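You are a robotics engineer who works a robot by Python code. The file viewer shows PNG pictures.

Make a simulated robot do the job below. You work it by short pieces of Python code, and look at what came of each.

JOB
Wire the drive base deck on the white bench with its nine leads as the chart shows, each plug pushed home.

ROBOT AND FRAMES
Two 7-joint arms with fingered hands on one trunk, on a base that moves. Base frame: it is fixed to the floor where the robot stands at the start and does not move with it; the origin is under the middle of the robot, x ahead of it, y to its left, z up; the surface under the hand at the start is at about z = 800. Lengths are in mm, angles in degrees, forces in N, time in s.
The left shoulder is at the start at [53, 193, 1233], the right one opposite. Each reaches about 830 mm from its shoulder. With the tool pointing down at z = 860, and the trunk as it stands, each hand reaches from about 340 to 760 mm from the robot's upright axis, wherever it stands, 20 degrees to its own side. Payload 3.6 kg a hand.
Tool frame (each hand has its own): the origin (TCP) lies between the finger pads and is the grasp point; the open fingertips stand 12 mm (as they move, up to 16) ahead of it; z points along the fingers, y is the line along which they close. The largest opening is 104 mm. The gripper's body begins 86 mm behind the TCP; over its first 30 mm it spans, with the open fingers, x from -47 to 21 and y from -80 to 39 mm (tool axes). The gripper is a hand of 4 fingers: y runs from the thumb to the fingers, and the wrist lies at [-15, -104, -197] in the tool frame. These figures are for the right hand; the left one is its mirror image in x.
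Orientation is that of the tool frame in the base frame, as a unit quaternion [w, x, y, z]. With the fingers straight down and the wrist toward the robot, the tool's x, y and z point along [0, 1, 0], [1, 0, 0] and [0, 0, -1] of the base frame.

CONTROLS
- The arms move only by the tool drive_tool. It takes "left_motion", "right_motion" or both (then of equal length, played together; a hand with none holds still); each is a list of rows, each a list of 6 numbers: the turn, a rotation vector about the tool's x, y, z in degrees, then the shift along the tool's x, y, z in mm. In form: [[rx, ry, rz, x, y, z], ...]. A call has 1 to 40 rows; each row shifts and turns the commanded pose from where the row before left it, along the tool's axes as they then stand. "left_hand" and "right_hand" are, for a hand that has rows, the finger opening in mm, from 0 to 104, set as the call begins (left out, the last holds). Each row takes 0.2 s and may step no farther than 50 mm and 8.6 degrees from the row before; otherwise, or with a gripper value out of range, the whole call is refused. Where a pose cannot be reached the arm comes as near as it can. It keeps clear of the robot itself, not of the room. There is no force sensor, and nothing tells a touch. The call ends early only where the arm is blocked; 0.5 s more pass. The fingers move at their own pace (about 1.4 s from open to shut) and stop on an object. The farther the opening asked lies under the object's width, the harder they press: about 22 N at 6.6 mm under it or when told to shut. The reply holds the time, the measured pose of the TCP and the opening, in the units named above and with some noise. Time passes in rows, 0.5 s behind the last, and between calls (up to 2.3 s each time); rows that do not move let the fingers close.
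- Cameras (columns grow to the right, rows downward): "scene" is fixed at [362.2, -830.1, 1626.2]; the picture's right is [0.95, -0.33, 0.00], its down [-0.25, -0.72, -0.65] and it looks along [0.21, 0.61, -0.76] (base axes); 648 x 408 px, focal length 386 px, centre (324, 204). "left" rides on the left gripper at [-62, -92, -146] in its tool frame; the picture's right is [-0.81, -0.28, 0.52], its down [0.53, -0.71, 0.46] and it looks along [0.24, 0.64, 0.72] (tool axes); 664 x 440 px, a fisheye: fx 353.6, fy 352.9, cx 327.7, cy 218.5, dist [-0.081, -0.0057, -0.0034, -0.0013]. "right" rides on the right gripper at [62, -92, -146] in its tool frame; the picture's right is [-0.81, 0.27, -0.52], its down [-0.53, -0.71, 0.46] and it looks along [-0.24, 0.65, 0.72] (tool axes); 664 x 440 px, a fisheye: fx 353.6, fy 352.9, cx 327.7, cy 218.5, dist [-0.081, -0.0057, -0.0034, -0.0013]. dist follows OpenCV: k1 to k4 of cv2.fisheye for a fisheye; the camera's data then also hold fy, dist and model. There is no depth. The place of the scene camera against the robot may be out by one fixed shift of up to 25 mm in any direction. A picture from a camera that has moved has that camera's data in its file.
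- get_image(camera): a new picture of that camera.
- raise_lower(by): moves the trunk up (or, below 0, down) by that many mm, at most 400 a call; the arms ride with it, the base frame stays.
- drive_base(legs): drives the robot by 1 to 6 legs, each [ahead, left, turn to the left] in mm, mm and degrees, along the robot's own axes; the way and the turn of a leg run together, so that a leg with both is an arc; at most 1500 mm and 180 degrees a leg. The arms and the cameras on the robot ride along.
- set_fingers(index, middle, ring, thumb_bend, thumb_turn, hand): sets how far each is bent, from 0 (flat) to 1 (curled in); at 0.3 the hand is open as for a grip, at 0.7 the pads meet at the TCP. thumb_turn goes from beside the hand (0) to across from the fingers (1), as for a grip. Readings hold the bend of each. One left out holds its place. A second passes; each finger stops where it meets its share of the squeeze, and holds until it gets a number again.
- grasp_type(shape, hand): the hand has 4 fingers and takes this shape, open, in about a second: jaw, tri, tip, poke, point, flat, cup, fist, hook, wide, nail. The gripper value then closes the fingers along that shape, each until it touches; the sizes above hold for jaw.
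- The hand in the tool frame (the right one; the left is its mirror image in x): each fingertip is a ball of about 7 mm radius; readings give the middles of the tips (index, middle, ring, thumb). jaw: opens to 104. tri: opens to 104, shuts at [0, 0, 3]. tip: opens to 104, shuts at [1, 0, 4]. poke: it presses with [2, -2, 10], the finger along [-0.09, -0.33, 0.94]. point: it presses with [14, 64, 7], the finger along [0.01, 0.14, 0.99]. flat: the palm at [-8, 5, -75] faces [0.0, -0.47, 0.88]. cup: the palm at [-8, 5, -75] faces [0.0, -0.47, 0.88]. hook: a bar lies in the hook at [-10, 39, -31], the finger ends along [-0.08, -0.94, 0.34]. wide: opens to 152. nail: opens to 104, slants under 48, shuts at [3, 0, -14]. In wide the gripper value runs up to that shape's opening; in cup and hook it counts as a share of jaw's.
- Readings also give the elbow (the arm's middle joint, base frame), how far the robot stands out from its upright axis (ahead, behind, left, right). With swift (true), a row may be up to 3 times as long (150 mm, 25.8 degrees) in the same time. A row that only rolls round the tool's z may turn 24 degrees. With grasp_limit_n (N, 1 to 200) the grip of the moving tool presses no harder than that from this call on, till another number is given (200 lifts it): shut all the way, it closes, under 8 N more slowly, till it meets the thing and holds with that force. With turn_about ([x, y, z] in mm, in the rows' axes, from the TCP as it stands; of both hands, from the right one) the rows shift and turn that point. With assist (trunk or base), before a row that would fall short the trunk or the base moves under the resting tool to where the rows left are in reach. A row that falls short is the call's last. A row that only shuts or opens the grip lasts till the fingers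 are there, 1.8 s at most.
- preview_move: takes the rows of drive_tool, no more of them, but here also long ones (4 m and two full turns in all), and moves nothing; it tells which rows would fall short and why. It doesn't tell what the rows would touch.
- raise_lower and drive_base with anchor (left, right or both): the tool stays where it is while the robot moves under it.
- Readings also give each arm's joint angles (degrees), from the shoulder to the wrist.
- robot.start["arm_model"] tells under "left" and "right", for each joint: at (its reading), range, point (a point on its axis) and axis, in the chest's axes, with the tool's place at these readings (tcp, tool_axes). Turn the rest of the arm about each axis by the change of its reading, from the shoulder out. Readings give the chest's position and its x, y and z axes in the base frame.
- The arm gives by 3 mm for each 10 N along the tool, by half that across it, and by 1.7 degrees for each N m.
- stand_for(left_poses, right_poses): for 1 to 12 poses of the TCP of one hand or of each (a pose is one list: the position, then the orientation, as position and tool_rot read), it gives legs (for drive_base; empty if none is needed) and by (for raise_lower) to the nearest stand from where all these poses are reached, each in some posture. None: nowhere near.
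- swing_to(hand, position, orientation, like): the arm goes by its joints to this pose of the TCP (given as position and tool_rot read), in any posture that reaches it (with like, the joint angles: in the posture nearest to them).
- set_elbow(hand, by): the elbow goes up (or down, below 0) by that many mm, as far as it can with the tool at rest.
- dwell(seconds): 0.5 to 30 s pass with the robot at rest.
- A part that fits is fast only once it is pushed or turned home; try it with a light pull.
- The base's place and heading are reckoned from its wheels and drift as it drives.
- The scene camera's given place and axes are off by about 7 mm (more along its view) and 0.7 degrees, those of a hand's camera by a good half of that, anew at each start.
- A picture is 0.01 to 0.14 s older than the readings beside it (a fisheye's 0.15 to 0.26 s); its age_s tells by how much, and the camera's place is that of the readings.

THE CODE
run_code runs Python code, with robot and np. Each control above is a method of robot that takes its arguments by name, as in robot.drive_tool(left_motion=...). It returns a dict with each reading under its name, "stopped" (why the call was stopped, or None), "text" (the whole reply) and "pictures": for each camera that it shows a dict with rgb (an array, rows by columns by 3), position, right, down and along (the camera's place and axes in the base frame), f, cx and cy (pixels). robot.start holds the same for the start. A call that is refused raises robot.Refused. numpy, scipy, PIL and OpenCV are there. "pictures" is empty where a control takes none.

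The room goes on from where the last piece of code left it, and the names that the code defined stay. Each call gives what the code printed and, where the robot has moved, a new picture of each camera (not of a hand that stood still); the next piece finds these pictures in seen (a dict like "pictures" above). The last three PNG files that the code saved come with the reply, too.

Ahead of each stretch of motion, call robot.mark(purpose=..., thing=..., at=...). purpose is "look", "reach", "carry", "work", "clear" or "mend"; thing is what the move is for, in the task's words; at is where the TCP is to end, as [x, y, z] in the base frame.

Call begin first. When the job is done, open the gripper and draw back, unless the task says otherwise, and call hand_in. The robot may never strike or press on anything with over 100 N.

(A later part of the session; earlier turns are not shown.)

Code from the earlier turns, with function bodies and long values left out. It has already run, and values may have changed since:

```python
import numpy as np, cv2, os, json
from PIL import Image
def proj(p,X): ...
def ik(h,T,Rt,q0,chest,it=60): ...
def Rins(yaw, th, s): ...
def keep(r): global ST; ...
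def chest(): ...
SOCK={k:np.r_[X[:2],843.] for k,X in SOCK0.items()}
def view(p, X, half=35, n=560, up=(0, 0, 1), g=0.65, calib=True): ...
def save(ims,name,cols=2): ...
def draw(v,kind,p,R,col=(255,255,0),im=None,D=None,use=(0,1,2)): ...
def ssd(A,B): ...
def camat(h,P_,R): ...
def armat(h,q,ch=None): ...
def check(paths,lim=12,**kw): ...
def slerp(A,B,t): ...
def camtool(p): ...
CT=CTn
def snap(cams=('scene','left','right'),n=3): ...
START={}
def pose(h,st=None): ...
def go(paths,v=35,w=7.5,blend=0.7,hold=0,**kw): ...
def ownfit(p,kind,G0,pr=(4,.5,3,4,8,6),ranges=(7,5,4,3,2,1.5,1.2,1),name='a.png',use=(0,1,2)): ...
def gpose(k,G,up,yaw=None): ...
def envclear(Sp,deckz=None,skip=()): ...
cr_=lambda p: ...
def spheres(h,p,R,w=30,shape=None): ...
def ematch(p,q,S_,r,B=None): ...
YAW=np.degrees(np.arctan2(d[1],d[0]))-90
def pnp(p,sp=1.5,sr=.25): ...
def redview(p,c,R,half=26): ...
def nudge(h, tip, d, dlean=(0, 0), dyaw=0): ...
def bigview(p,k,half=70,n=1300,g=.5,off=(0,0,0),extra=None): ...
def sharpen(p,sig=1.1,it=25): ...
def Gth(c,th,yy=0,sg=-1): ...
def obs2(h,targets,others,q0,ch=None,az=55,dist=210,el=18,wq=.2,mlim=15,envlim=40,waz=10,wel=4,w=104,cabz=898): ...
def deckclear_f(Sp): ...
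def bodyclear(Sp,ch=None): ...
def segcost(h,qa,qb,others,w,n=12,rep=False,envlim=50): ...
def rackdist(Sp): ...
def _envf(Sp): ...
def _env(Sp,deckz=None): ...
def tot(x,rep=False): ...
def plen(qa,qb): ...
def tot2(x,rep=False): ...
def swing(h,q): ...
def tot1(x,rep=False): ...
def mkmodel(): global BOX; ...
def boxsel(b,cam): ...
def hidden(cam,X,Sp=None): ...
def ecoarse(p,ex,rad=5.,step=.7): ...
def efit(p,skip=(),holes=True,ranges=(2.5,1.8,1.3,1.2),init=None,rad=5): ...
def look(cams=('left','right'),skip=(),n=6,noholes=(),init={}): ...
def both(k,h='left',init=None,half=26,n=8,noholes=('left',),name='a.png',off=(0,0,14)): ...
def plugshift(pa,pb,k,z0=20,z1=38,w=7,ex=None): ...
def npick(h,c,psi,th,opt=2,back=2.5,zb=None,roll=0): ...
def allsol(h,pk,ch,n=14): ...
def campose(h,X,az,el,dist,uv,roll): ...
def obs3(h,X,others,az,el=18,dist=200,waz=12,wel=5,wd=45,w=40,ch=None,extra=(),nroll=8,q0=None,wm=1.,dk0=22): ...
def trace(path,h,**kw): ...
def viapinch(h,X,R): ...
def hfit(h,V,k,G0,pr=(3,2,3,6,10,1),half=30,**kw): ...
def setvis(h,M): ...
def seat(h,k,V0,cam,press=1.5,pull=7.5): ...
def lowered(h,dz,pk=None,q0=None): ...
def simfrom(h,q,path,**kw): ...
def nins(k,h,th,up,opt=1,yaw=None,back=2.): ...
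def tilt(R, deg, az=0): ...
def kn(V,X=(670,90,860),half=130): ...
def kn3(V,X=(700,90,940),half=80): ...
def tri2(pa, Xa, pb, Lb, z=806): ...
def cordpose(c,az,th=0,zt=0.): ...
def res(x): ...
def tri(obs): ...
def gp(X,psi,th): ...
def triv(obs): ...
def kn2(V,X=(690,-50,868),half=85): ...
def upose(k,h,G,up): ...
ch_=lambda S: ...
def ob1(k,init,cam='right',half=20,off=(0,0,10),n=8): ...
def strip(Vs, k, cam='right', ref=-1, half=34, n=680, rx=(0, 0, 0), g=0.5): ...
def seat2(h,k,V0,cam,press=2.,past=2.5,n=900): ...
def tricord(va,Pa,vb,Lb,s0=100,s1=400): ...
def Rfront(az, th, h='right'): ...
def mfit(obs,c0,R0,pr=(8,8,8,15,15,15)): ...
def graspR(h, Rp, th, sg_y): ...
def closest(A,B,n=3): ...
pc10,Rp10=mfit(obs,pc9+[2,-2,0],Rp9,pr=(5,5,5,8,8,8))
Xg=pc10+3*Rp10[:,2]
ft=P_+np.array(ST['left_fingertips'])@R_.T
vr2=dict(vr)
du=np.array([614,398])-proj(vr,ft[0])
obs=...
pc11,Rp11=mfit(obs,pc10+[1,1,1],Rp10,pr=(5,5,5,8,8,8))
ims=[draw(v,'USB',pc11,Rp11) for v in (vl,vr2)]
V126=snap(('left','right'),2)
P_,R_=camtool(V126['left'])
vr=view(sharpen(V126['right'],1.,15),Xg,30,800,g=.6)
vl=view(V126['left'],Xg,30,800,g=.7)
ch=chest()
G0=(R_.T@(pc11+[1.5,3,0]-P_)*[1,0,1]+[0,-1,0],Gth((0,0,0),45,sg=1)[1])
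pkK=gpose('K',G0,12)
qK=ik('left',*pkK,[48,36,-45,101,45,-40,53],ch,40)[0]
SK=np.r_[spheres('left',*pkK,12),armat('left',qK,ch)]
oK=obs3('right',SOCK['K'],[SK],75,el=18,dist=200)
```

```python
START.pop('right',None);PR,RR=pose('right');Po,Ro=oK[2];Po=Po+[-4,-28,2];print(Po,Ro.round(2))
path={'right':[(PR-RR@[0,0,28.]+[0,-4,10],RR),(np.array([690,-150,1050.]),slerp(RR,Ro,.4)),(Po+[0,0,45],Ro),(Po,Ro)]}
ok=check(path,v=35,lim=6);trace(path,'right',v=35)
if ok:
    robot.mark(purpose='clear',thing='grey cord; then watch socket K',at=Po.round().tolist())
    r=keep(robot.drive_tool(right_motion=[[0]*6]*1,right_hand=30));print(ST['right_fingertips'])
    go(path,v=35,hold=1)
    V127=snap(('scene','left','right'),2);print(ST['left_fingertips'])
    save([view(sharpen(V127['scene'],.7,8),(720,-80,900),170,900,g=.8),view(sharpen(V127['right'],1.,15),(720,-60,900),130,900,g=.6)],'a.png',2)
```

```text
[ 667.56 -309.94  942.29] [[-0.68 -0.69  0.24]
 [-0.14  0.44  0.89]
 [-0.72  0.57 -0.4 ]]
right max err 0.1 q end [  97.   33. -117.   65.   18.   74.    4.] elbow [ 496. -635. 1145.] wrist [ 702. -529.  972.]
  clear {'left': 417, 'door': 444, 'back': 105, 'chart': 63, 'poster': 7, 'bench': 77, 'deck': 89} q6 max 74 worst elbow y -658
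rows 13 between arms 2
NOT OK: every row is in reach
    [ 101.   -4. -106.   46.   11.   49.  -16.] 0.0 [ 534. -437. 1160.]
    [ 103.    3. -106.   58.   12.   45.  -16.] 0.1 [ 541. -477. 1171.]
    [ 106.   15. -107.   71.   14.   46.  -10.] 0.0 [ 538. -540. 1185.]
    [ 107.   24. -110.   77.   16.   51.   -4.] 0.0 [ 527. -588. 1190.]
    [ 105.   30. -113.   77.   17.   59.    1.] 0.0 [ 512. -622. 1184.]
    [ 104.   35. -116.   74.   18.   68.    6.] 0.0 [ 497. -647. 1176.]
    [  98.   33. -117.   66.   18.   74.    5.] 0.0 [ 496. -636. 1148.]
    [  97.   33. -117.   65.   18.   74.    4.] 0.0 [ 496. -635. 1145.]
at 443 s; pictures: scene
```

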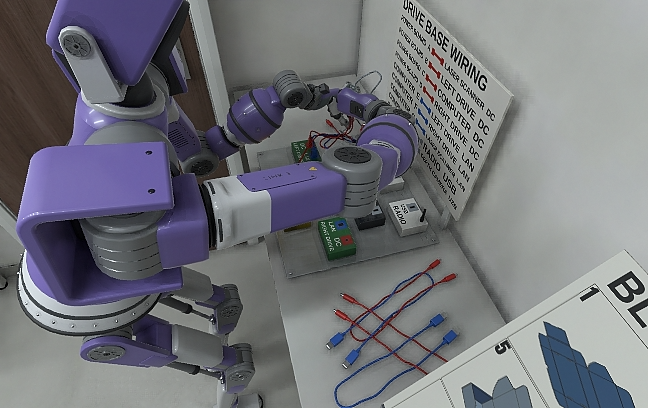

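```python
oK=obs3('right',SOCK['K'],[SK],58,el=18,dist=215,waz=8,wd=25,wm=.5)
Po,Ro=oK[2]
path={'right':[(PR+[0,-28,8],RR),(np.array([690,-150,1040.]),slerp(RR,Ro,.45)),(Po+[0,10,45],Ro),(Po,Ro)]}
ok=check(path,v=35,lim=2);trace(path,'right',v=35)
```

```text
J 1.3 az/el/d 57 18 224 uv [ 90. 156.] tcp [ 751. -415.  881.] cam [ 574. -451.  909.] q [ 36.  37. -33.  96.  66.  -6. -36.] elbow [ 316. -661.  983.] env 49 deck 50 other 129 body 201 turn 106
J 14.6 az/el/d 32 20 241 uv [169. 204.] tcp [ 598. -239.  911.] cam [ 496. -391.  922.] q [  73.   34. -106.  122.  -32.  -52.  -50.] elbow [ 439. -641. 1051.] env 29 deck 20 other 29 body 132 turn 67
J 7.5 az/el/d 49 28 233 uv [206. 275.] tcp [ 697. -356.  858.] cam [ 555. -427.  949.] q [ 42.  42. -47.  96.  73.  -8.   2.] elbow [ 334. -678. 1003.] env 32 deck 20 other 59 body 227 turn 137
right max err 0.1 q end [ 38.  39. -37.  96.  46.  -3. -13.] elbow [ 322. -670.  991.] wrist [ 575. -536.  947.]
  clear {'left': 418, 'door': 446, 'back': 104, 'chart': 62, 'poster': 13, 'bench': 63, 'deck': 59} q6 max 49 worst elbow y -722
rows 19 between arms 3
    [ 101.   -4. -106.   46.   11.   49.  -16.] 0.0 [ 534. -437. 1160.]
    [ 101.    8. -103.   65.   15.   40.  -16.] 0.0 [ 538. -506. 1160.]
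    [ 90.  22. -92.  88.  25.  20. -20.] 0.0 [ 510. -578. 1116.]
    [ 70.  30. -71. 103.  33.   3. -25.] 0.0 [ 448. -620. 1045.]
    [ 52.  35. -53. 106.  37.  -2. -23.] 0.0 [ 381. -649. 1006.]
    [ 40.  36. -37. 105.  40.  -9. -16.] 0.0 [ 333. -659.  987.]
    [ 38.  39. -36.  96.  45.  -4. -13.] 0.1 [ 321. -669.  990.]
    [ 38.  39. -37.  96.  46.  -3. -13.] 0.1 [ 322. -670.  991.]
at 443 s; pictures: scene
```

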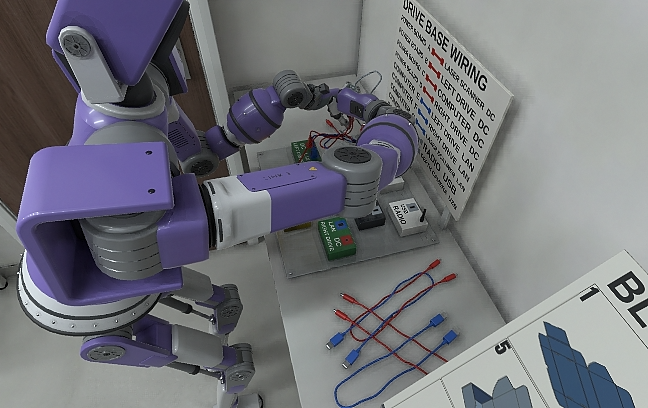

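```python
for az,th,cam in [(63,10,(640,-455,902)),(55,12,(620,-450,903)),(48,14,(605,-440,903))]:
    Ro=Rfront(az,th);Po=np.array(cam,float)-Ro@CT['right'][0];c=camat('right',Po,Ro);print(az,Po.round(),'uv',proj(c,SOCK['K']).round(),proj(c,SOCK['K']+[0,0,35]).round(),'gap',round(ssd(spheres('right',Po,Ro,30),SK)))
    path={'right':[(PR+[0,-28,8],RR),(np.array([675,-160,1020.]),slerp(RR,Ro,.6)),(Po,Ro)]};check(path,v=35,lim=2)
```

```text
63 [ 628. -276.  938.] uv [120. 298.] [172. 330.] gap 35
right max err 0.1 q end [  96.   41. -112.   89.    6.   49.  -31.] elbow [ 472. -672. 1148.] wrist [ 634. -494.  987.]
  clear {'left': 418, 'door': 446, 'back': 104, 'chart': 62, 'poster': -14, 'bench': 77, 'deck': 89} q6 max 49 worst elbow y -680
rows 11 between arms 3
NOT OK: every row is in reach
55 [ 634. -270.  933.] uv [133. 296.] [186. 326.] gap 24
right max err 0.1 q end [  94.   43. -110.   95.    8.   37.  -31.] elbow [ 463. -681. 1142.] wrist [ 611. -485.  989.]
  clear {'left': 418, 'door': 446, 'back': 104, 'chart': 62, 'poster': -21, 'bench': 78, 'deck': 84} q6 max 49 worst elbow y -688
rows 11 between arms 3
NOT OK: every row is in reach
48 [ 641. -262.  928.] uv [145. 294.] [199. 323.] gap 10
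right max err 0.1 q end [  91.   44. -107.   99.   10.   27.  -32.] elbow [ 457. -683. 1132.] wrist [ 593. -471.  990.]
  clear {'left': 418, 'door': 446, 'back': 104, 'chart': 62, 'poster': -19, 'bench': 78, 'deck': 79} q6 max 49 worst elbow y -689
rows 11 between arms 3
NOT OK: every row is in reach
at 443 s; pictures: scene
```

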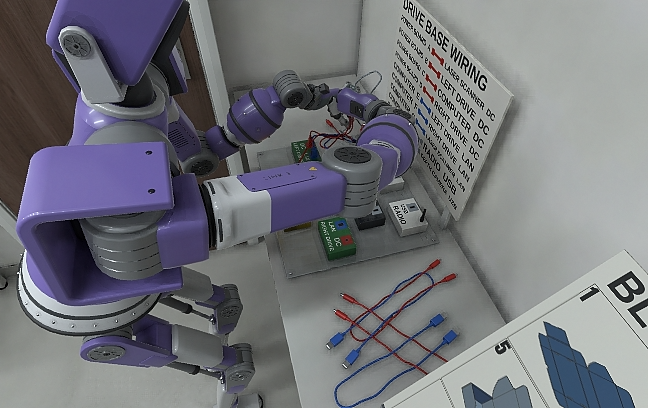

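```python
Ro=Rfront(58,12);Po=np.array([622,-458,903.])-Ro@CT['right'][0];Pm=np.array([675,-165,1020.]);Rm=slerp(RR,Ro,.7)
path={'right':[(PR+[0,-28,8],RR),(Pm,Rm)]};ok=check(path,v=35,lim=2)
qm=simfrom('right',np.array(ST['right_joint angles']),path,v=35)
ql=lowered('right',-170,(Pm,Rm),qm);print(ql.round())
START['right']=(Pm,Rm);qe=simfrom('right',ql,{'right':[(Po,Ro)]});START.pop('right');print(Po,round(ssd(np.r_[spheres('right',Po,Ro,30),armat('right',qe)],SK)),bodyclear(armat('right',qe)[:7],ch))
```

```text
right max err 0.0 q end [ 105.   27. -108.   87.   11.   36.  -20.] elbow [ 519. -605. 1182.] wrist [ 668. -383. 1071.]
  clear {'left': 417, 'door': 445, 'back': 104, 'chart': 62, 'poster': 53, 'bench': 160, 'deck': 91} q6 max 49 worst elbow y -613
rows 7 between arms 3
    [ 101.   -4. -106.   46.   11.   49.  -16.] 0.0 [ 534. -437. 1160.]
    [ 101.   -3. -106.   47.   11.   49.  -16.] 0.0 [ 535. -441. 1161.]
    [ 102.    2. -106.   55.   12.   47.  -16.] 0.0 [ 540. -471. 1168.]
    [ 103.    9. -106.   65.   12.   43.  -17.] 0.0 [ 540. -510. 1173.]
    [ 104.   16. -107.   74.   11.   40.  -18.] 0.0 [ 536. -545. 1176.]
    [ 104.   22. -108.   81.   11.   38.  -19.] 0.0 [ 528. -577. 1179.]
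    [ 105.   26. -108.   87.   11.   36.  -20.] 0.0 [ 521. -601. 1182.]
    [ 105.   27. -108.   87.   11.   36.  -20.] 0.0 [ 519. -605. 1182.]
arm env 53
[ 63.  17. -43.  87. -71.  60.  31.]
    [ 63.  17. -43.  87. -71.  60.  31.] 0.3 [ 445. -558. 1010.]
    [ 62.  17. -43.  88. -71.  60.  31.] 0.0 [ 444. -560. 1009.]
    [ 59.  20. -42.  90. -71.  60.  29.] 0.0 [ 431. -574. 1003.]
    [ 56.  23. -41.  92. -69.  61.  27.] 0.0 [ 413. -592.  996.]
    [ 52.  26. -40.  93. -68.  62.  24.] 0.0 [ 395. -609.  991.]
    [ 49.  29. -38.  94. -66.  63.  21.] 0.0 [ 378. -624.  987.]
    [ 46.  31. -37.  94. -65.  64.  18.] 0.0 [ 364. -634.  986.]
    [ 46.  32. -37.  94. -65.  64.  18.] 0.0 [ 362. -636.  986.]
arm env 32
[ 626.49 -277.21  933.29] 34 206.2218850844979
at 443 s; pictures: scene
```

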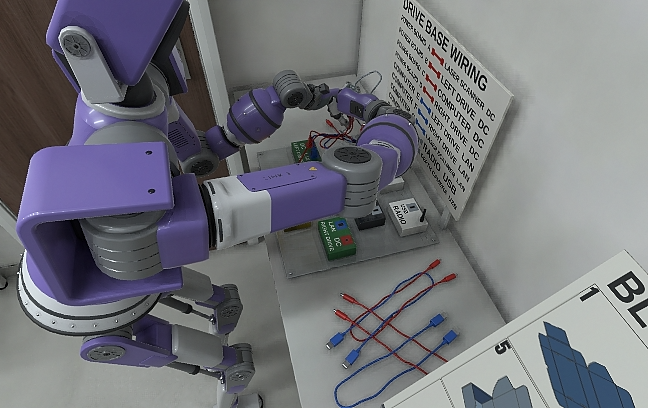

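```python
robot.mark(purpose='clear',thing='grey cord; then watch socket K',at=Po.round().tolist())
r=keep(robot.drive_tool(right_motion=[[0]*6]*1,right_hand=30));print(ST['right_fingertips'])
go(path,v=30)
r=keep(robot.set_elbow(hand='right',by=-170));print(ST['right_joint angles'],ST['right_elbow'],ST['left_fingertips'],ST['t'])
V127=snap(('scene','left','right'),2)
save([view(sharpen(V127['scene'],.7,8),(720,-80,900),170,900,g=.8),view(sharpen(V127['right'],1.,15),(730,-60,900),130,900,g=.6)],'a.png',2)
```

```text
[[-0.2, 22.8, 3.6], [-8.2, -4.0, -47.7], [-25.1, -7.3, -55.5], [0.3, -23.1, 3.2]]
right at [ 674.5 -164.5 1021.1] err [-0.5  0.5  1.1] 0.14 deg w 28.7 q [ 102.   28. -104.   87.    4.   36.  -15.] elbow [518.1, -607.9, 1169.1] t 445.7
[61.2, 15.0, -40.7, 87.1, -74.0, 62.2, 31.9] [443.7, -551.0, 1004.6] [[-1.1, 11.7, 3.5], [8.0, -1.5, -58.1], [24.7, -4.0, -65.5], [0.1, -14.4, 4.5]] 447.8
at 450 s; pictures: scene, right, a.png
```

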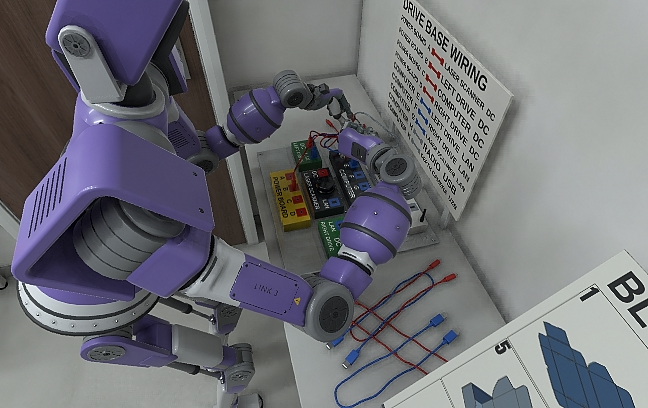

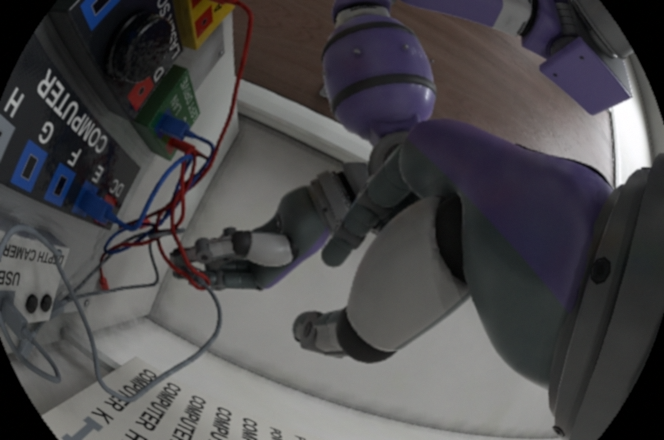

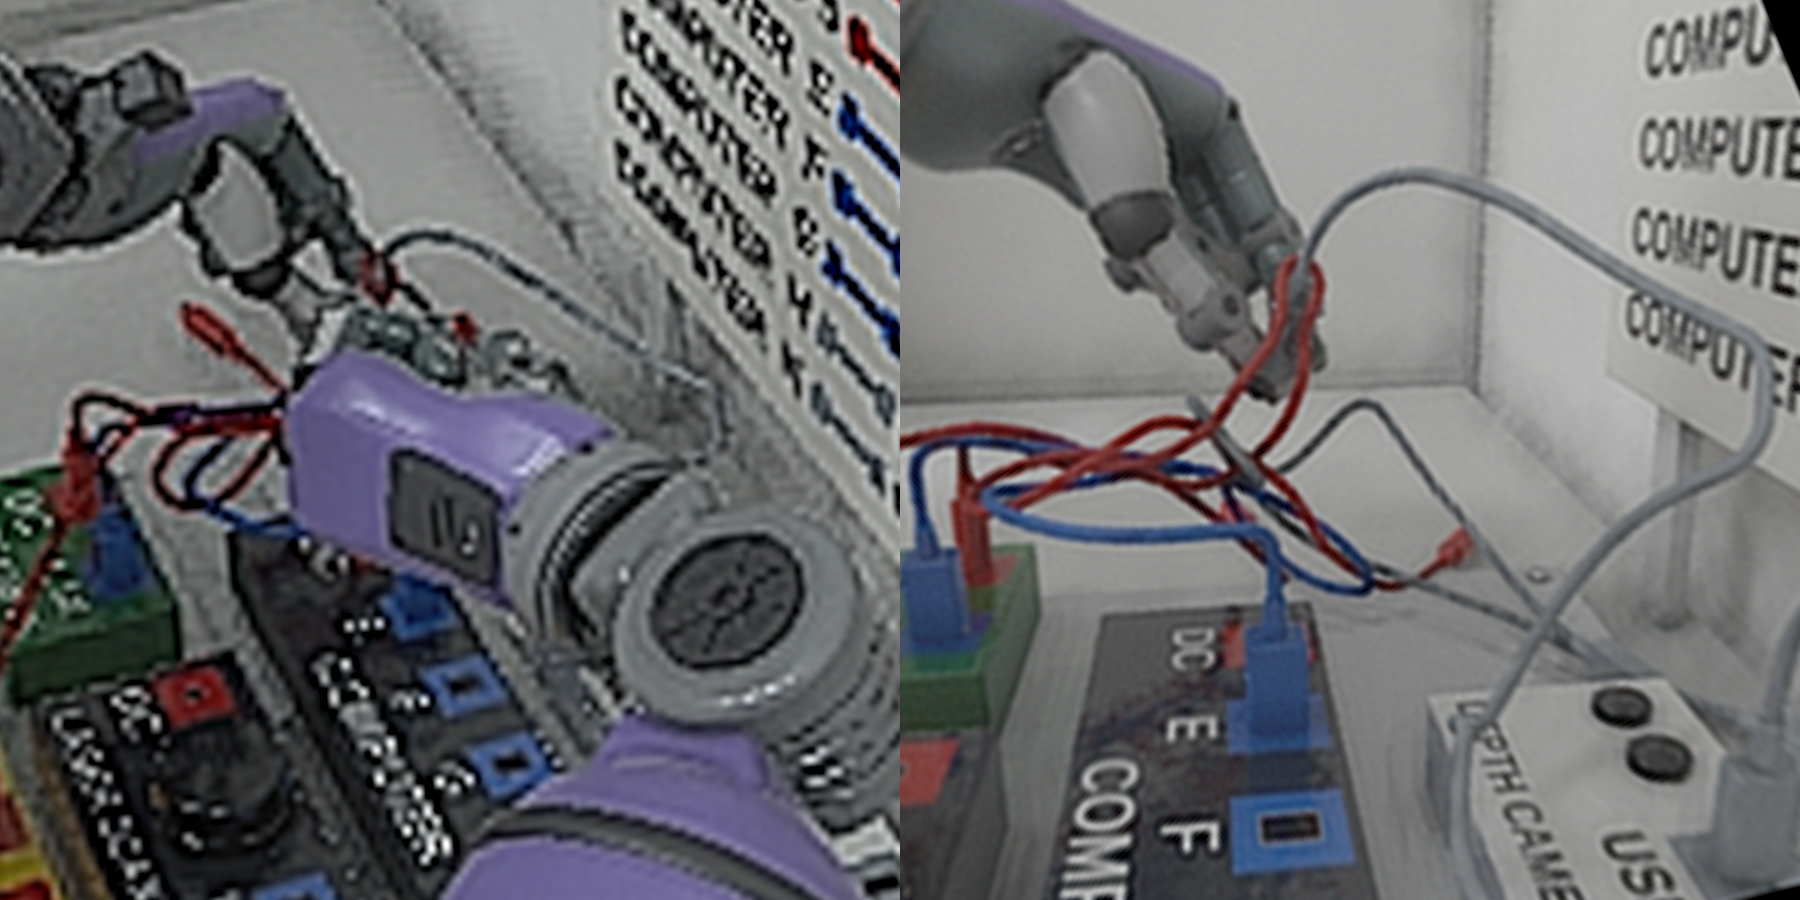

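```python
START.pop('left',None);PL,RL=pose('left')
path={'left':[(np.array([716,18,918.]),Rins(36,76,-1)),(np.array([708,60,900.]),Rins(20,98,-1)),(np.array([704,100,888.]),Rins(12,106,-1))]}
ok=check(path,v=16,w=6);trace(path,'left',v=16,w=6)
```

```text
left max err 0.2 q end [ 40.  41. -11. 101.  16. -81.  20.] elbow [ 336.   97. 1010.] wrist [ 610.   39. 1082.]
  clear {'left': 232, 'door': 91, 'back': 147, 'chart': 103, 'poster': 622, 'bench': 74, 'deck': 69} q6 max 88 worst elbow y 180
rows 14 between arms 70
    [ 27.  14.   6. 118.   1. -74.  64.] 0.0 [291. -24. 931.]
    [ 30.  17.   5. 116.   4. -78.  60.] 0.0 [302.  -8. 938.]
    [ 34.  23.   3. 113.  10. -83.  52.] 0.0 [323.  19. 955.]
    [ 39.  27.  -0. 109.  13. -88.  45.] 0.0 [342.  41. 972.]
    [ 40.  31.  -4. 106.  14. -88.  37.] 0.0 [346.  58. 984.]
    [ 42.  35.  -9. 104.  14. -87.  30.] 0.0 [349.  73. 996.]
    [ 41.  39. -10. 102.  15. -83.  23.] 0.0 [ 341.   89. 1005.]
    [ 40.  41. -11. 101.  16. -81.  20.] 0.0 [ 336.   97. 1010.]
    [ 40.  41. -11. 101.  16. -81.  20.] 0.0 [ 336.   97. 1010.]
at 450 s; pictures: scene
```

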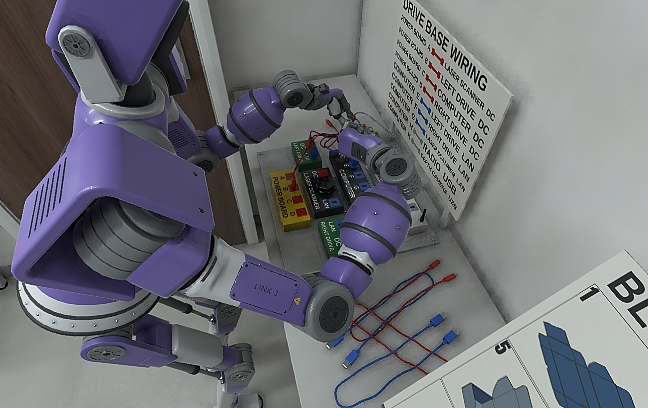

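```python
robot.mark(purpose='work',thing='grey lead, draw its cord through the red loop',at=[704,100,888])
go(path,v=16,w=6,hold=1)
V128=snap(('scene','left','right'),2);print(ST['left_fingertips'])
save([view(sharpen(V128['scene'],.7,8),(700,30,880),130,900,g=.8),view(sharpen(V128['right'],1.,15),(700,30,890),110,900,g=.6)],'a.png',2)
```

```text
left at [704.8  97.9 889.2] err [ 0.8 -2.1  1.2] 0.43 deg w 8.1 q [ 40.  40. -10. 101.  16. -81.  20.] elbow [338.3, 93.3, 1009.7] t 452.7
[[0.0, 12.3, 4.1], [8.0, -1.5, -58.1], [24.7, -4.0, -65.5], [0.1, -14.1, 3.1]]
at 453 s; pictures: scene, left, a.png
```

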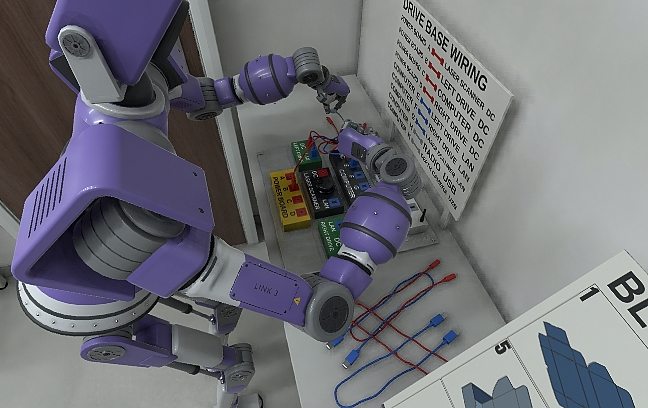

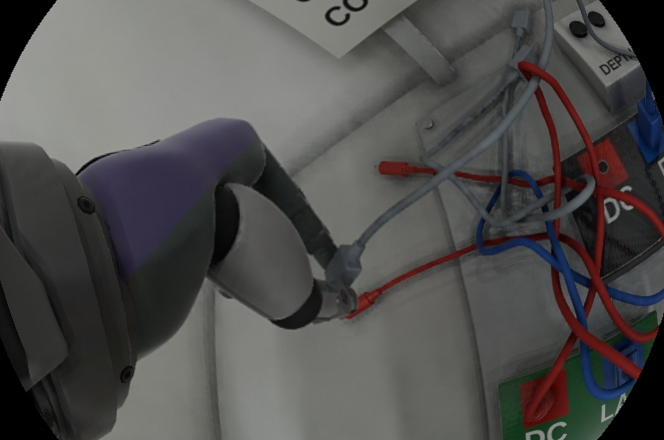

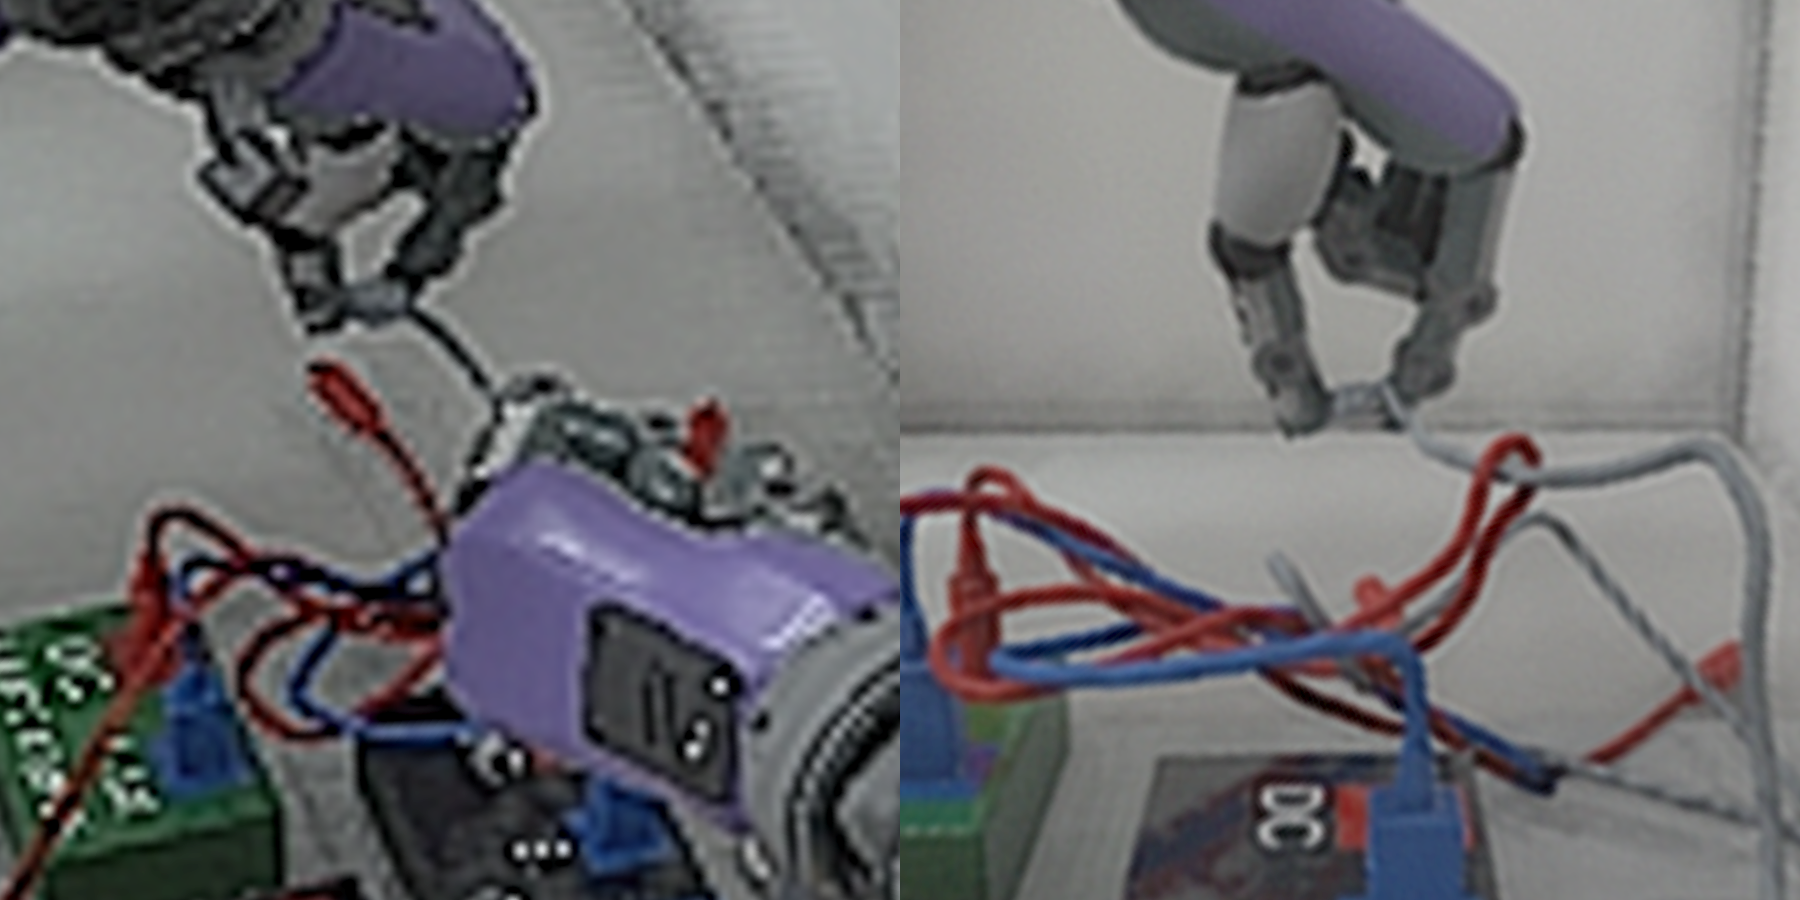

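```python
V128=snap(('left',),6)
GK=ownfit(V128['left'],'USB',(np.array([-5.5,-.5,-1.5]),Gth((0,0,0),45,yy=-.1,sg=1)[1]),pr=(4,1,3,6,10,8),ranges=(4,3,2,1.5,1.2,1),use=(0,2))
```

```text
x [-0.3  -0.25  0.7   1.17  0.82 -5.74] 
sd [1.03 0.86 0.54 0.79 0.54 1.17] inl [27] med res 0.14
G [-6.23 -0.71 -1.23] axis [ 0.71 -0.08  0.69] y [ 0.13  0.99 -0.02]
at 453 s; pictures: a.png
```

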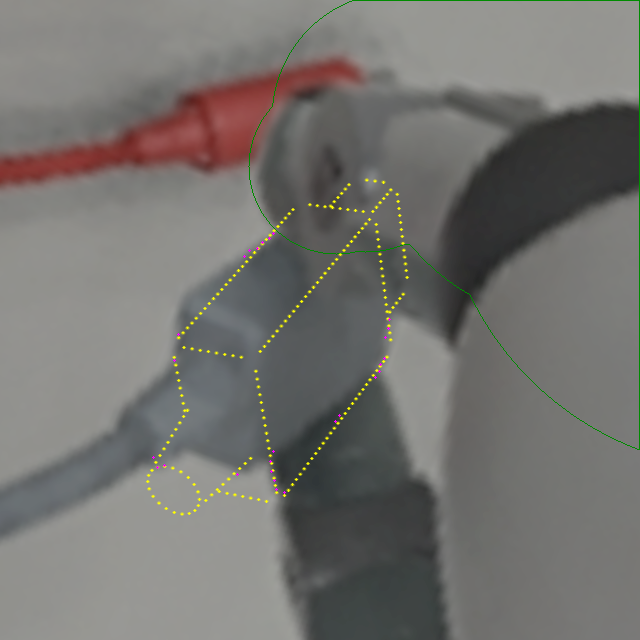

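```python
ims=[]
for th in (15,27):
    a=Gth((0,0,0),th,yy=-.1,sg=1)[1]
    Gx=ownfit(V128['left'],'USB',(np.array([0,-.5,3.5])-7*a[:,0],a),pr=(4,1,3,6,10,8),ranges=(3,2,1.5,1.2,1),use=(0,1,2));ims.append(np.array(Image.open('a.png')));print(np.degrees(np.arctan2(Gx[1][2,0],Gx[1][0,0])))
save(ims,'a.png',2)
```

```text
x [ 0.94  0.4   0.41 -4.76 -9.39  4.33] 
sd [0.47 0.67 0.83 0.91 0.94 1.22] inl [68] med res 0.27
G [-5.9   0.5   2.35] axis [ 0.89 -0.18  0.41] y [0.14 0.98 0.12]
24.547932648573166
x [-0.18 -0.49  0.74  2.92 -4.89  3.81] 
sd [0.68 0.74 0.76 0.52 0.48 1.15] inl [69] med res 0.27
G [-6.74 -0.28  0.89] axis [ 0.85 -0.05  0.53] y [0.01 1.   0.08]
31.899458270517
at 453 s; pictures: a.png
```

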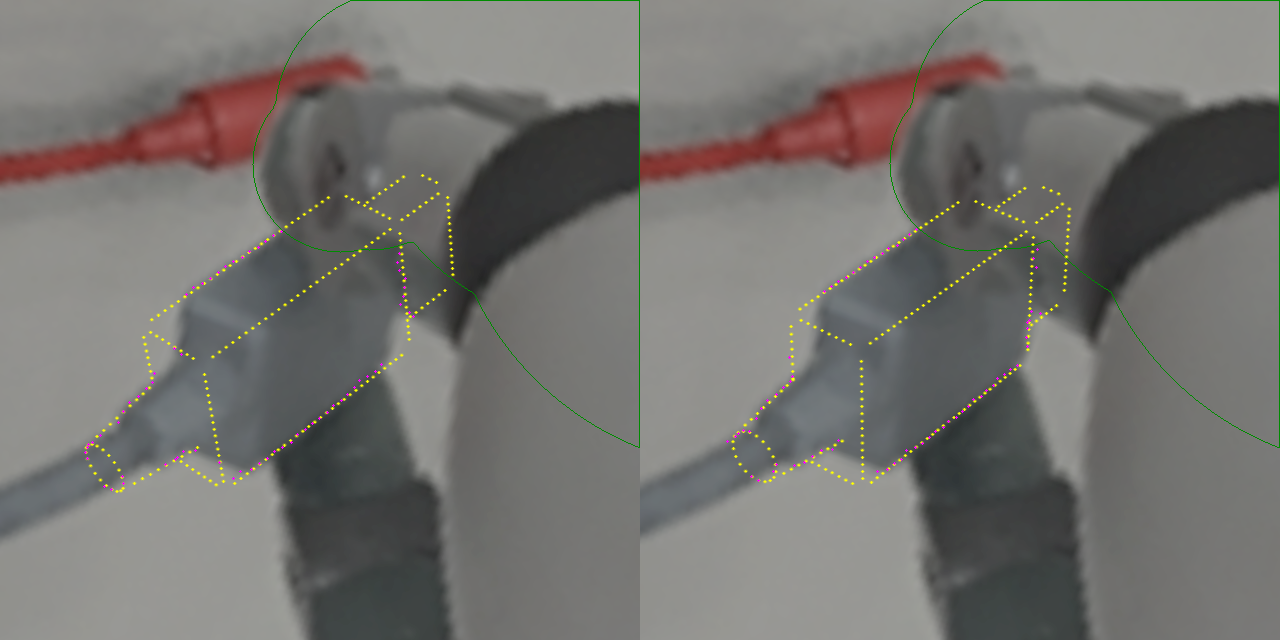

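```python
P_,R_=camtool(V128['left']);a=Gth((0,0,0),27,yy=-.1,sg=1)[1];c0=P_+R_@(np.array([0,-.5,3.5])-7*a[:,0]);R0_=R_@a
v=view(V128['left'],c0+R0_[:,0]*5,30,640,up=-R_[:,1])
obs=[(v,(-12.5,-7.75,4),(188,298),4),(v,(-12.5,-7.75,-4),(260,342),4),(v,(-12.5,7.75,-4),(245,468),4),(v,(-12.5,7.75,4),(186,443),8),(v,(12.5,7.75,-4),(388,365),5),(v,(-22,0,0),(140,435),6)]
pcx,Rpx=mfit(obs,c0,R0_,pr=(4,4,4,20,20,20));GK=(R_.T@(pcx-P_),R_.T@Rpx);print(GK[0].round(1),GK[1].round(2),'tips in plug',((np.array(ST['left_fingertips'])[[0,3]]-GK[0])@GK[1]).round(1))
Vr=snap(('right',),6)['right'];vr=view(sharpen(Vr,1.,15),pcx,30,640,g=.6)
save([draw(v,'USB',pcx,Rpx),draw(vr,'USB',pcx,Rpx)],'a.png',2)
```

```text
res [ 0.1  0.4 -0.1 -1.2 -0.9  1.7 -1.5 -0.8  0.9 -0.7  1.3 -0. ]
[-3.4  1.8  4.3] [[ 0.83 -0.1  -0.55]
 [ 0.02  0.99 -0.14]
 [ 0.56  0.1   0.82]] tips in plug [[  3.   10.1  -3.5]
 [  1.8 -16.2  -0.8]]
at 453 s; pictures: a.png
```

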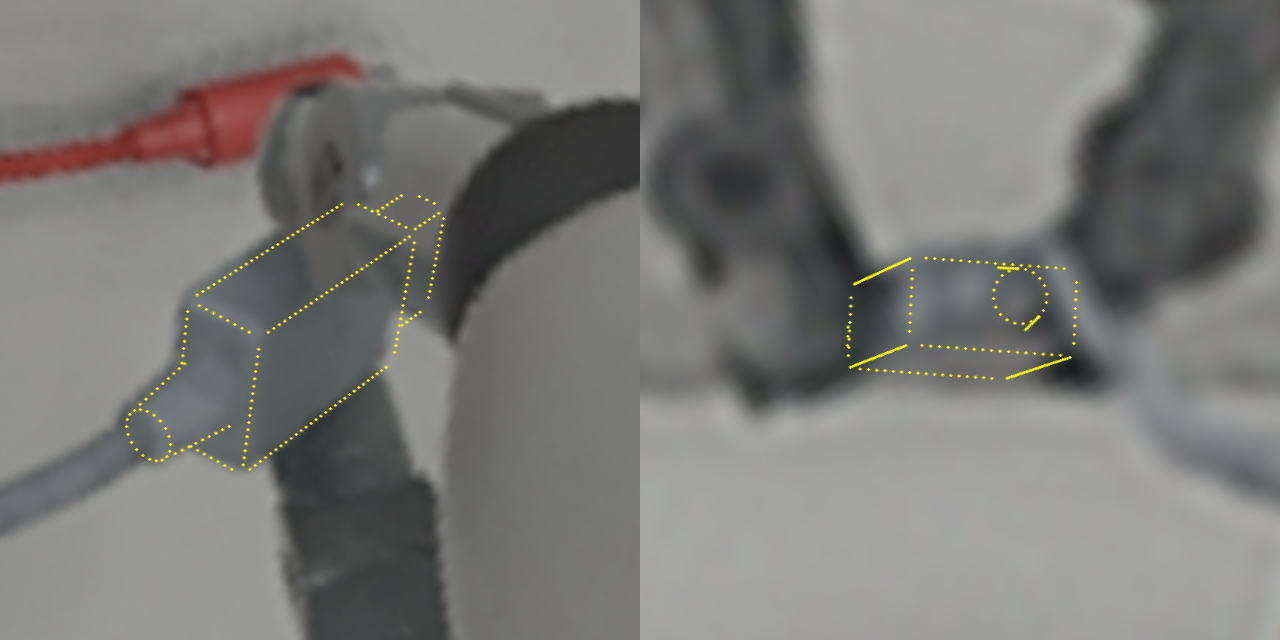

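```python
GK=(np.array([-5,-.9,.3]),Gth((0,0,0),42,sg=1)[1]);pk=gpose('K',GK,18);print(pk[0])
START.pop('left',None);START.pop('right',None)
path={'left':[(np.array([698,60,935.]),Rins(8,88,-1)),(np.array([684,-50,965.]),Rins(0,60,-1)),(np.array([684,-190,930.]),Rins(YAW,44,-1)),(pk[0]+[0,12,14],pk[1]),pk],'right':[(Po+[0,0,15],Ro),(Po,Ro),(Po,Ro),(Po,Ro)]}
ok=check(path,v=24,w=6);trace(path,'left',v=24,w=6)
```

```text
[ 689.46 -268.35  874.71]
left max err 0.0 q end [ 32.   7.  -7. 100.  45. -63.  20.] elbow [316. -65. 929.] wrist [ 595. -106.  996.]
  clear {'left': 229, 'door': 86, 'back': 147, 'chart': 105, 'poster': 455, 'bench': 62, 'deck': 8} q6 max 84 worst elbow y 196
right max err 0.1 q end [ 44.  30. -34.  94. -67.  66.  19.] elbow [ 358. -628.  980.] wrist [ 614. -494.  989.]
  clear {'left': 553, 'door': 528, 'back': 156, 'chart': 116, 'poster': 36, 'bench': 78, 'deck': 84} q6 max 66 worst elbow y -693
rows 21 between arms 33
    [ 40.  40. -10. 101.  16. -81.  20.] 0.0 [ 338.   94. 1008.]
    [ 39.  40.  -3. 105.  27. -83.  19.] 0.0 [ 333.   99. 1010.]
    [ 38.  38.   4. 108.  42. -84.  19.] 0.0 [ 330.   91. 1002.]
    [ 37.  32.   8. 109.  54. -84.  20.] 0.0 [330.  67. 984.]
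    [ 36.  25.   5. 110.  54. -80.  22.] 0.0 [328.  33. 963.]
    [ 34.  18.   1. 109.  53. -75.  23.] 0.0 [324.  -5. 945.]
    [ 33.  11.  -4. 105.  49. -68.  22.] 0.0 [320. -43. 934.]
    [ 32.   7.  -7. 100.  45. -63.  20.] 0.0 [316. -65. 929.]
    [ 32.   7.  -7. 100.  45. -63.  20.] 0.0 [316. -65. 929.]
at 453 s; pictures: scene
```

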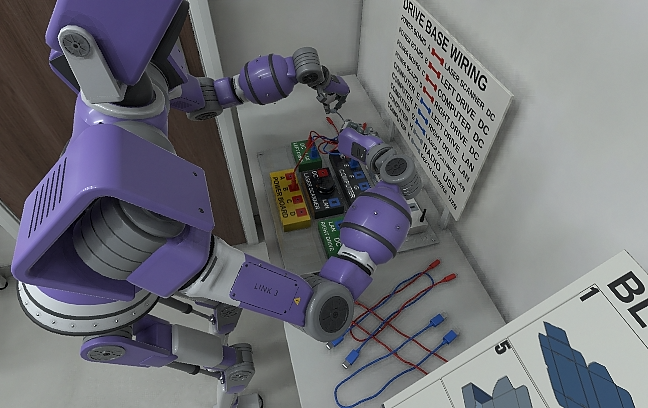

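```python
robot.mark(purpose='carry',thing='grey USB plug to COMPUTER K',at=pk[0].round().tolist())
go(path,v=24,w=6,hold=1,grasp_limit_n=14)
r=keep(robot.set_elbow(hand='left',by=70));print(ST['left_joint angles'],ST['left_elbow'],ST['left_fingertips'],ST['t'])
V129=both('K','left',half=30,n=4,off=(0,0,22))
```

```text
left at [ 686.2 -266.8  872.6] err [-3.26  1.55 -2.11] 0.56 deg w 8.4 q [ 32.  13. -12. 101.  47. -60.  25.] elbow [316.3, -38.7, 935.2] t 457.8
right at [ 626.9 -276.4  933.4] err [0.41 0.81 0.11] 0.24 deg w 28.7 q [ 44.  29. -33.  94. -67.  67.  19.] elbow [360.1, -626.1, 980.2] t 457.8
[46.9, 37.6, -44.3, 101.0, 52.1, -36.2, 50.8] [362.5, 69.9, 1001.5] [[-1.9, 11.1, 4.0], [8.0, -1.5, -58.1], [24.7, -4.0, -65.5], [3.5, -12.7, 2.8]] 459.0
left 0 307 med 0.21 [-0.09 -0.08  0.02 -0.27 -0.4  -0.24] sd [0.24 0.48 0.33]
right 1 795 med 0.40 [ 0.22  0.01 -0.04 -2.72  2.52  0.96] sd [0.15 0.11 0.14]
left picture right [-0.64 -0.76  0.  ] elev 51 px/mm 13.0
right picture right [ 0.93 -0.36  0.  ] elev 14 px/mm 13.0
at 462 s; pictures: scene, right, left, a.png
```

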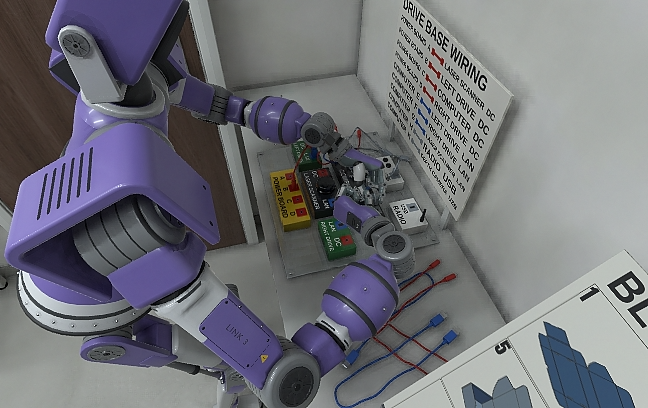

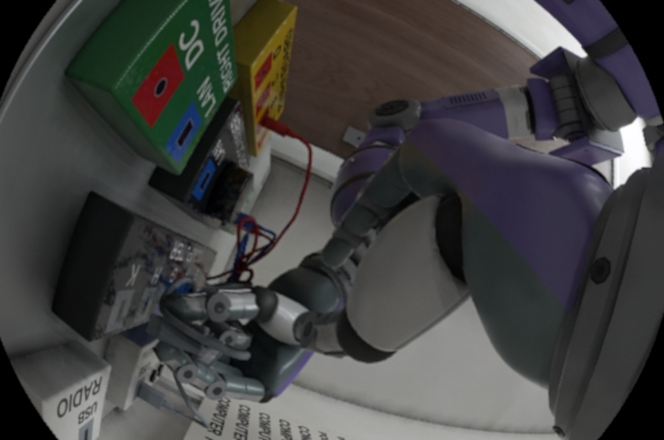

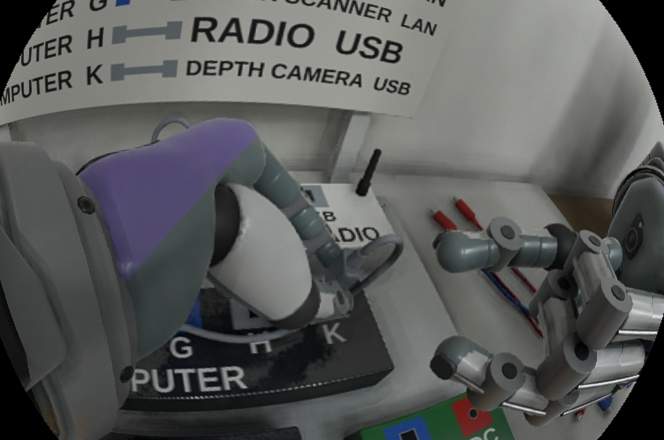

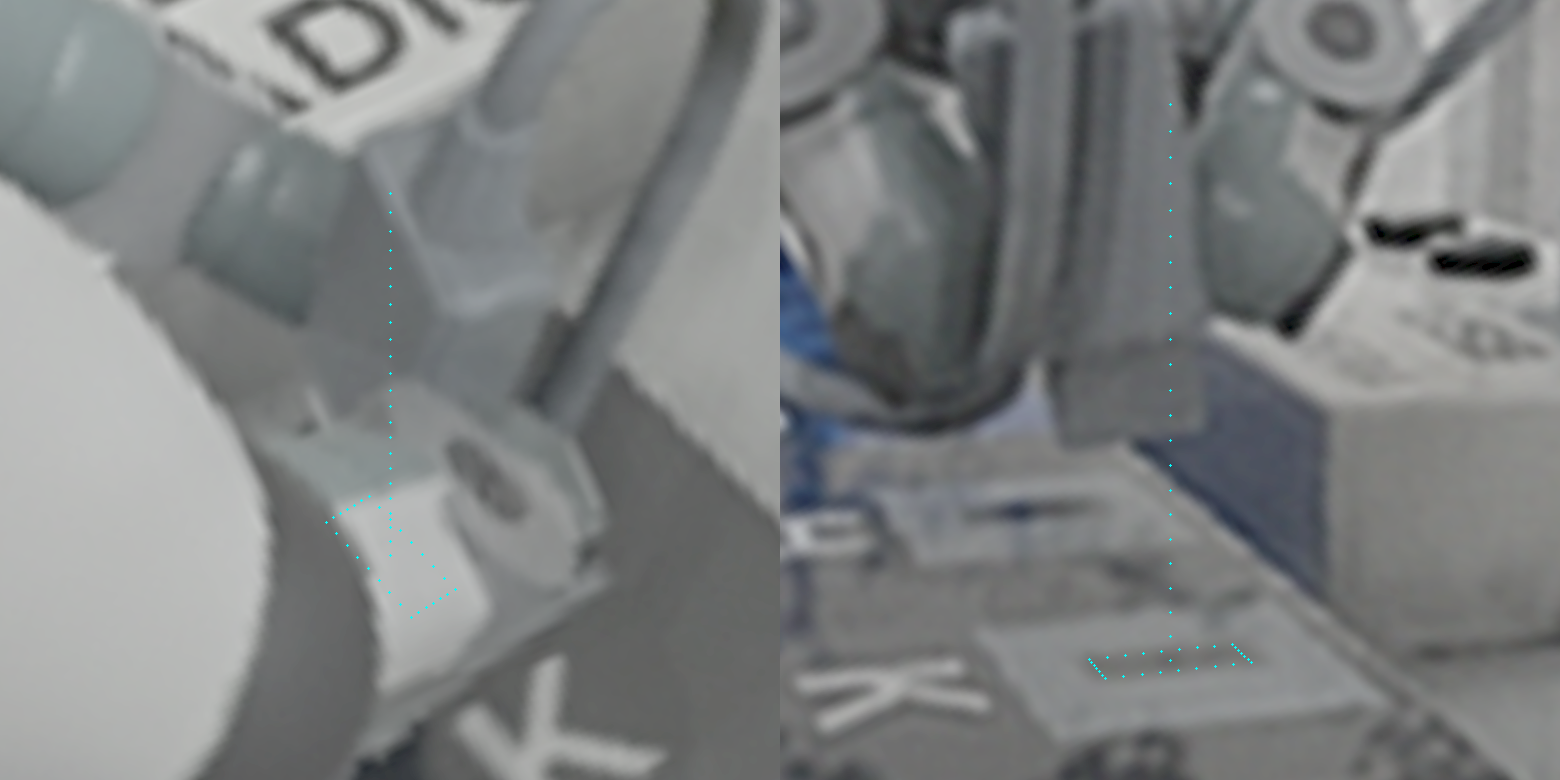

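```python
START.pop('left',None);PL,RL=pose('left')
Ry=Rins(-58,46,-1);Py=np.array([700,-290,892.])
path={'left':[(PL+[3,-3,14],slerp(RL,Ry,.3)),(Py,Ry)]}
ok=check(path,v=14,w=7);trace(path,'left',v=14,w=7)
if ok:
    robot.mark(purpose='mend',thing='grey cord caught under the thumb',at=Py.round().tolist())
    go(path,v=14,w=7,hold=0,grasp_limit_n=10)
    V130=snap(('left','right'),1);print(ST['left_fingertips'])
    save([view(V130['left'],Py,70,800,g=.7),view(sharpen(V130['right'],1.,10),Py,70,800,g=.6)],'a.png',2)
```

```text
left max err 0.2 q end [ 78.  17. -54.  47. 106. -77. -30.] elbow [ 498.  -37. 1073.] wrist [ 770. -123. 1024.]
  clear {'left': 258, 'door': 138, 'back': 66, 'chart': 23, 'poster': 421, 'bench': 61, 'deck': 23} q6 max 77 worst elbow y 110
rows 10 between arms 33
    [ 47.  37. -44. 101.  52. -36.  51.] 0.0 [ 363.   72. 1002.]
    [ 48.  38. -45. 101.  54. -36.  49.] 0.2 [ 365.   73. 1005.]
    [ 53.  39. -49.  97.  66. -36.  39.] 0.0 [ 382.   78. 1019.]
    [ 58.  39. -52.  93.  79. -38.  25.] 0.0 [ 399.   77. 1031.]
    [ 61.  37. -52.  87.  89. -43.  12.] 0.1 [ 414.   67. 1036.]
    [ 64.  34. -52.  81.  96. -49.   2.] 0.1 [ 429.   53. 1039.]
    [ 67.  30. -52.  74. 100. -56.  -7.] 0.0 [ 446.   35. 1043.]
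    [ 70.  26. -53.  66. 103. -63. -15.] 0.0 [ 463.   15. 1050.]
    [ 74.  22. -53.  57. 105. -70. -22.] 0.0 [ 481.   -9. 1060.]
    [ 78.  17. -54.  48. 106. -76. -29.] 0.1 [ 496.  -32. 1071.]
    [ 78.  17. -54.  47. 106. -77. -30.] 0.1 [ 498.  -37. 1073.]
    [ 78.  17. -54.  47. 106. -77. -30.] 0.1 [ 498.  -37. 1073.]
left at [ 700.8 -291.6  892.9] err [ 0.8 -1.6  0.9] 0.46 deg w 6.3 q [ 78.  15. -51.  45. 103. -79. -31.] elbow [496.3, -44.0, 1071.4] t 467.2
[[-0.9, 10.9, 4.4], [8.0, -1.5, -58.1], [24.7, -4.0, -65.5], [1.0, -13.9, 4.3]]
at 467 s; pictures: scene, left, a.png
```

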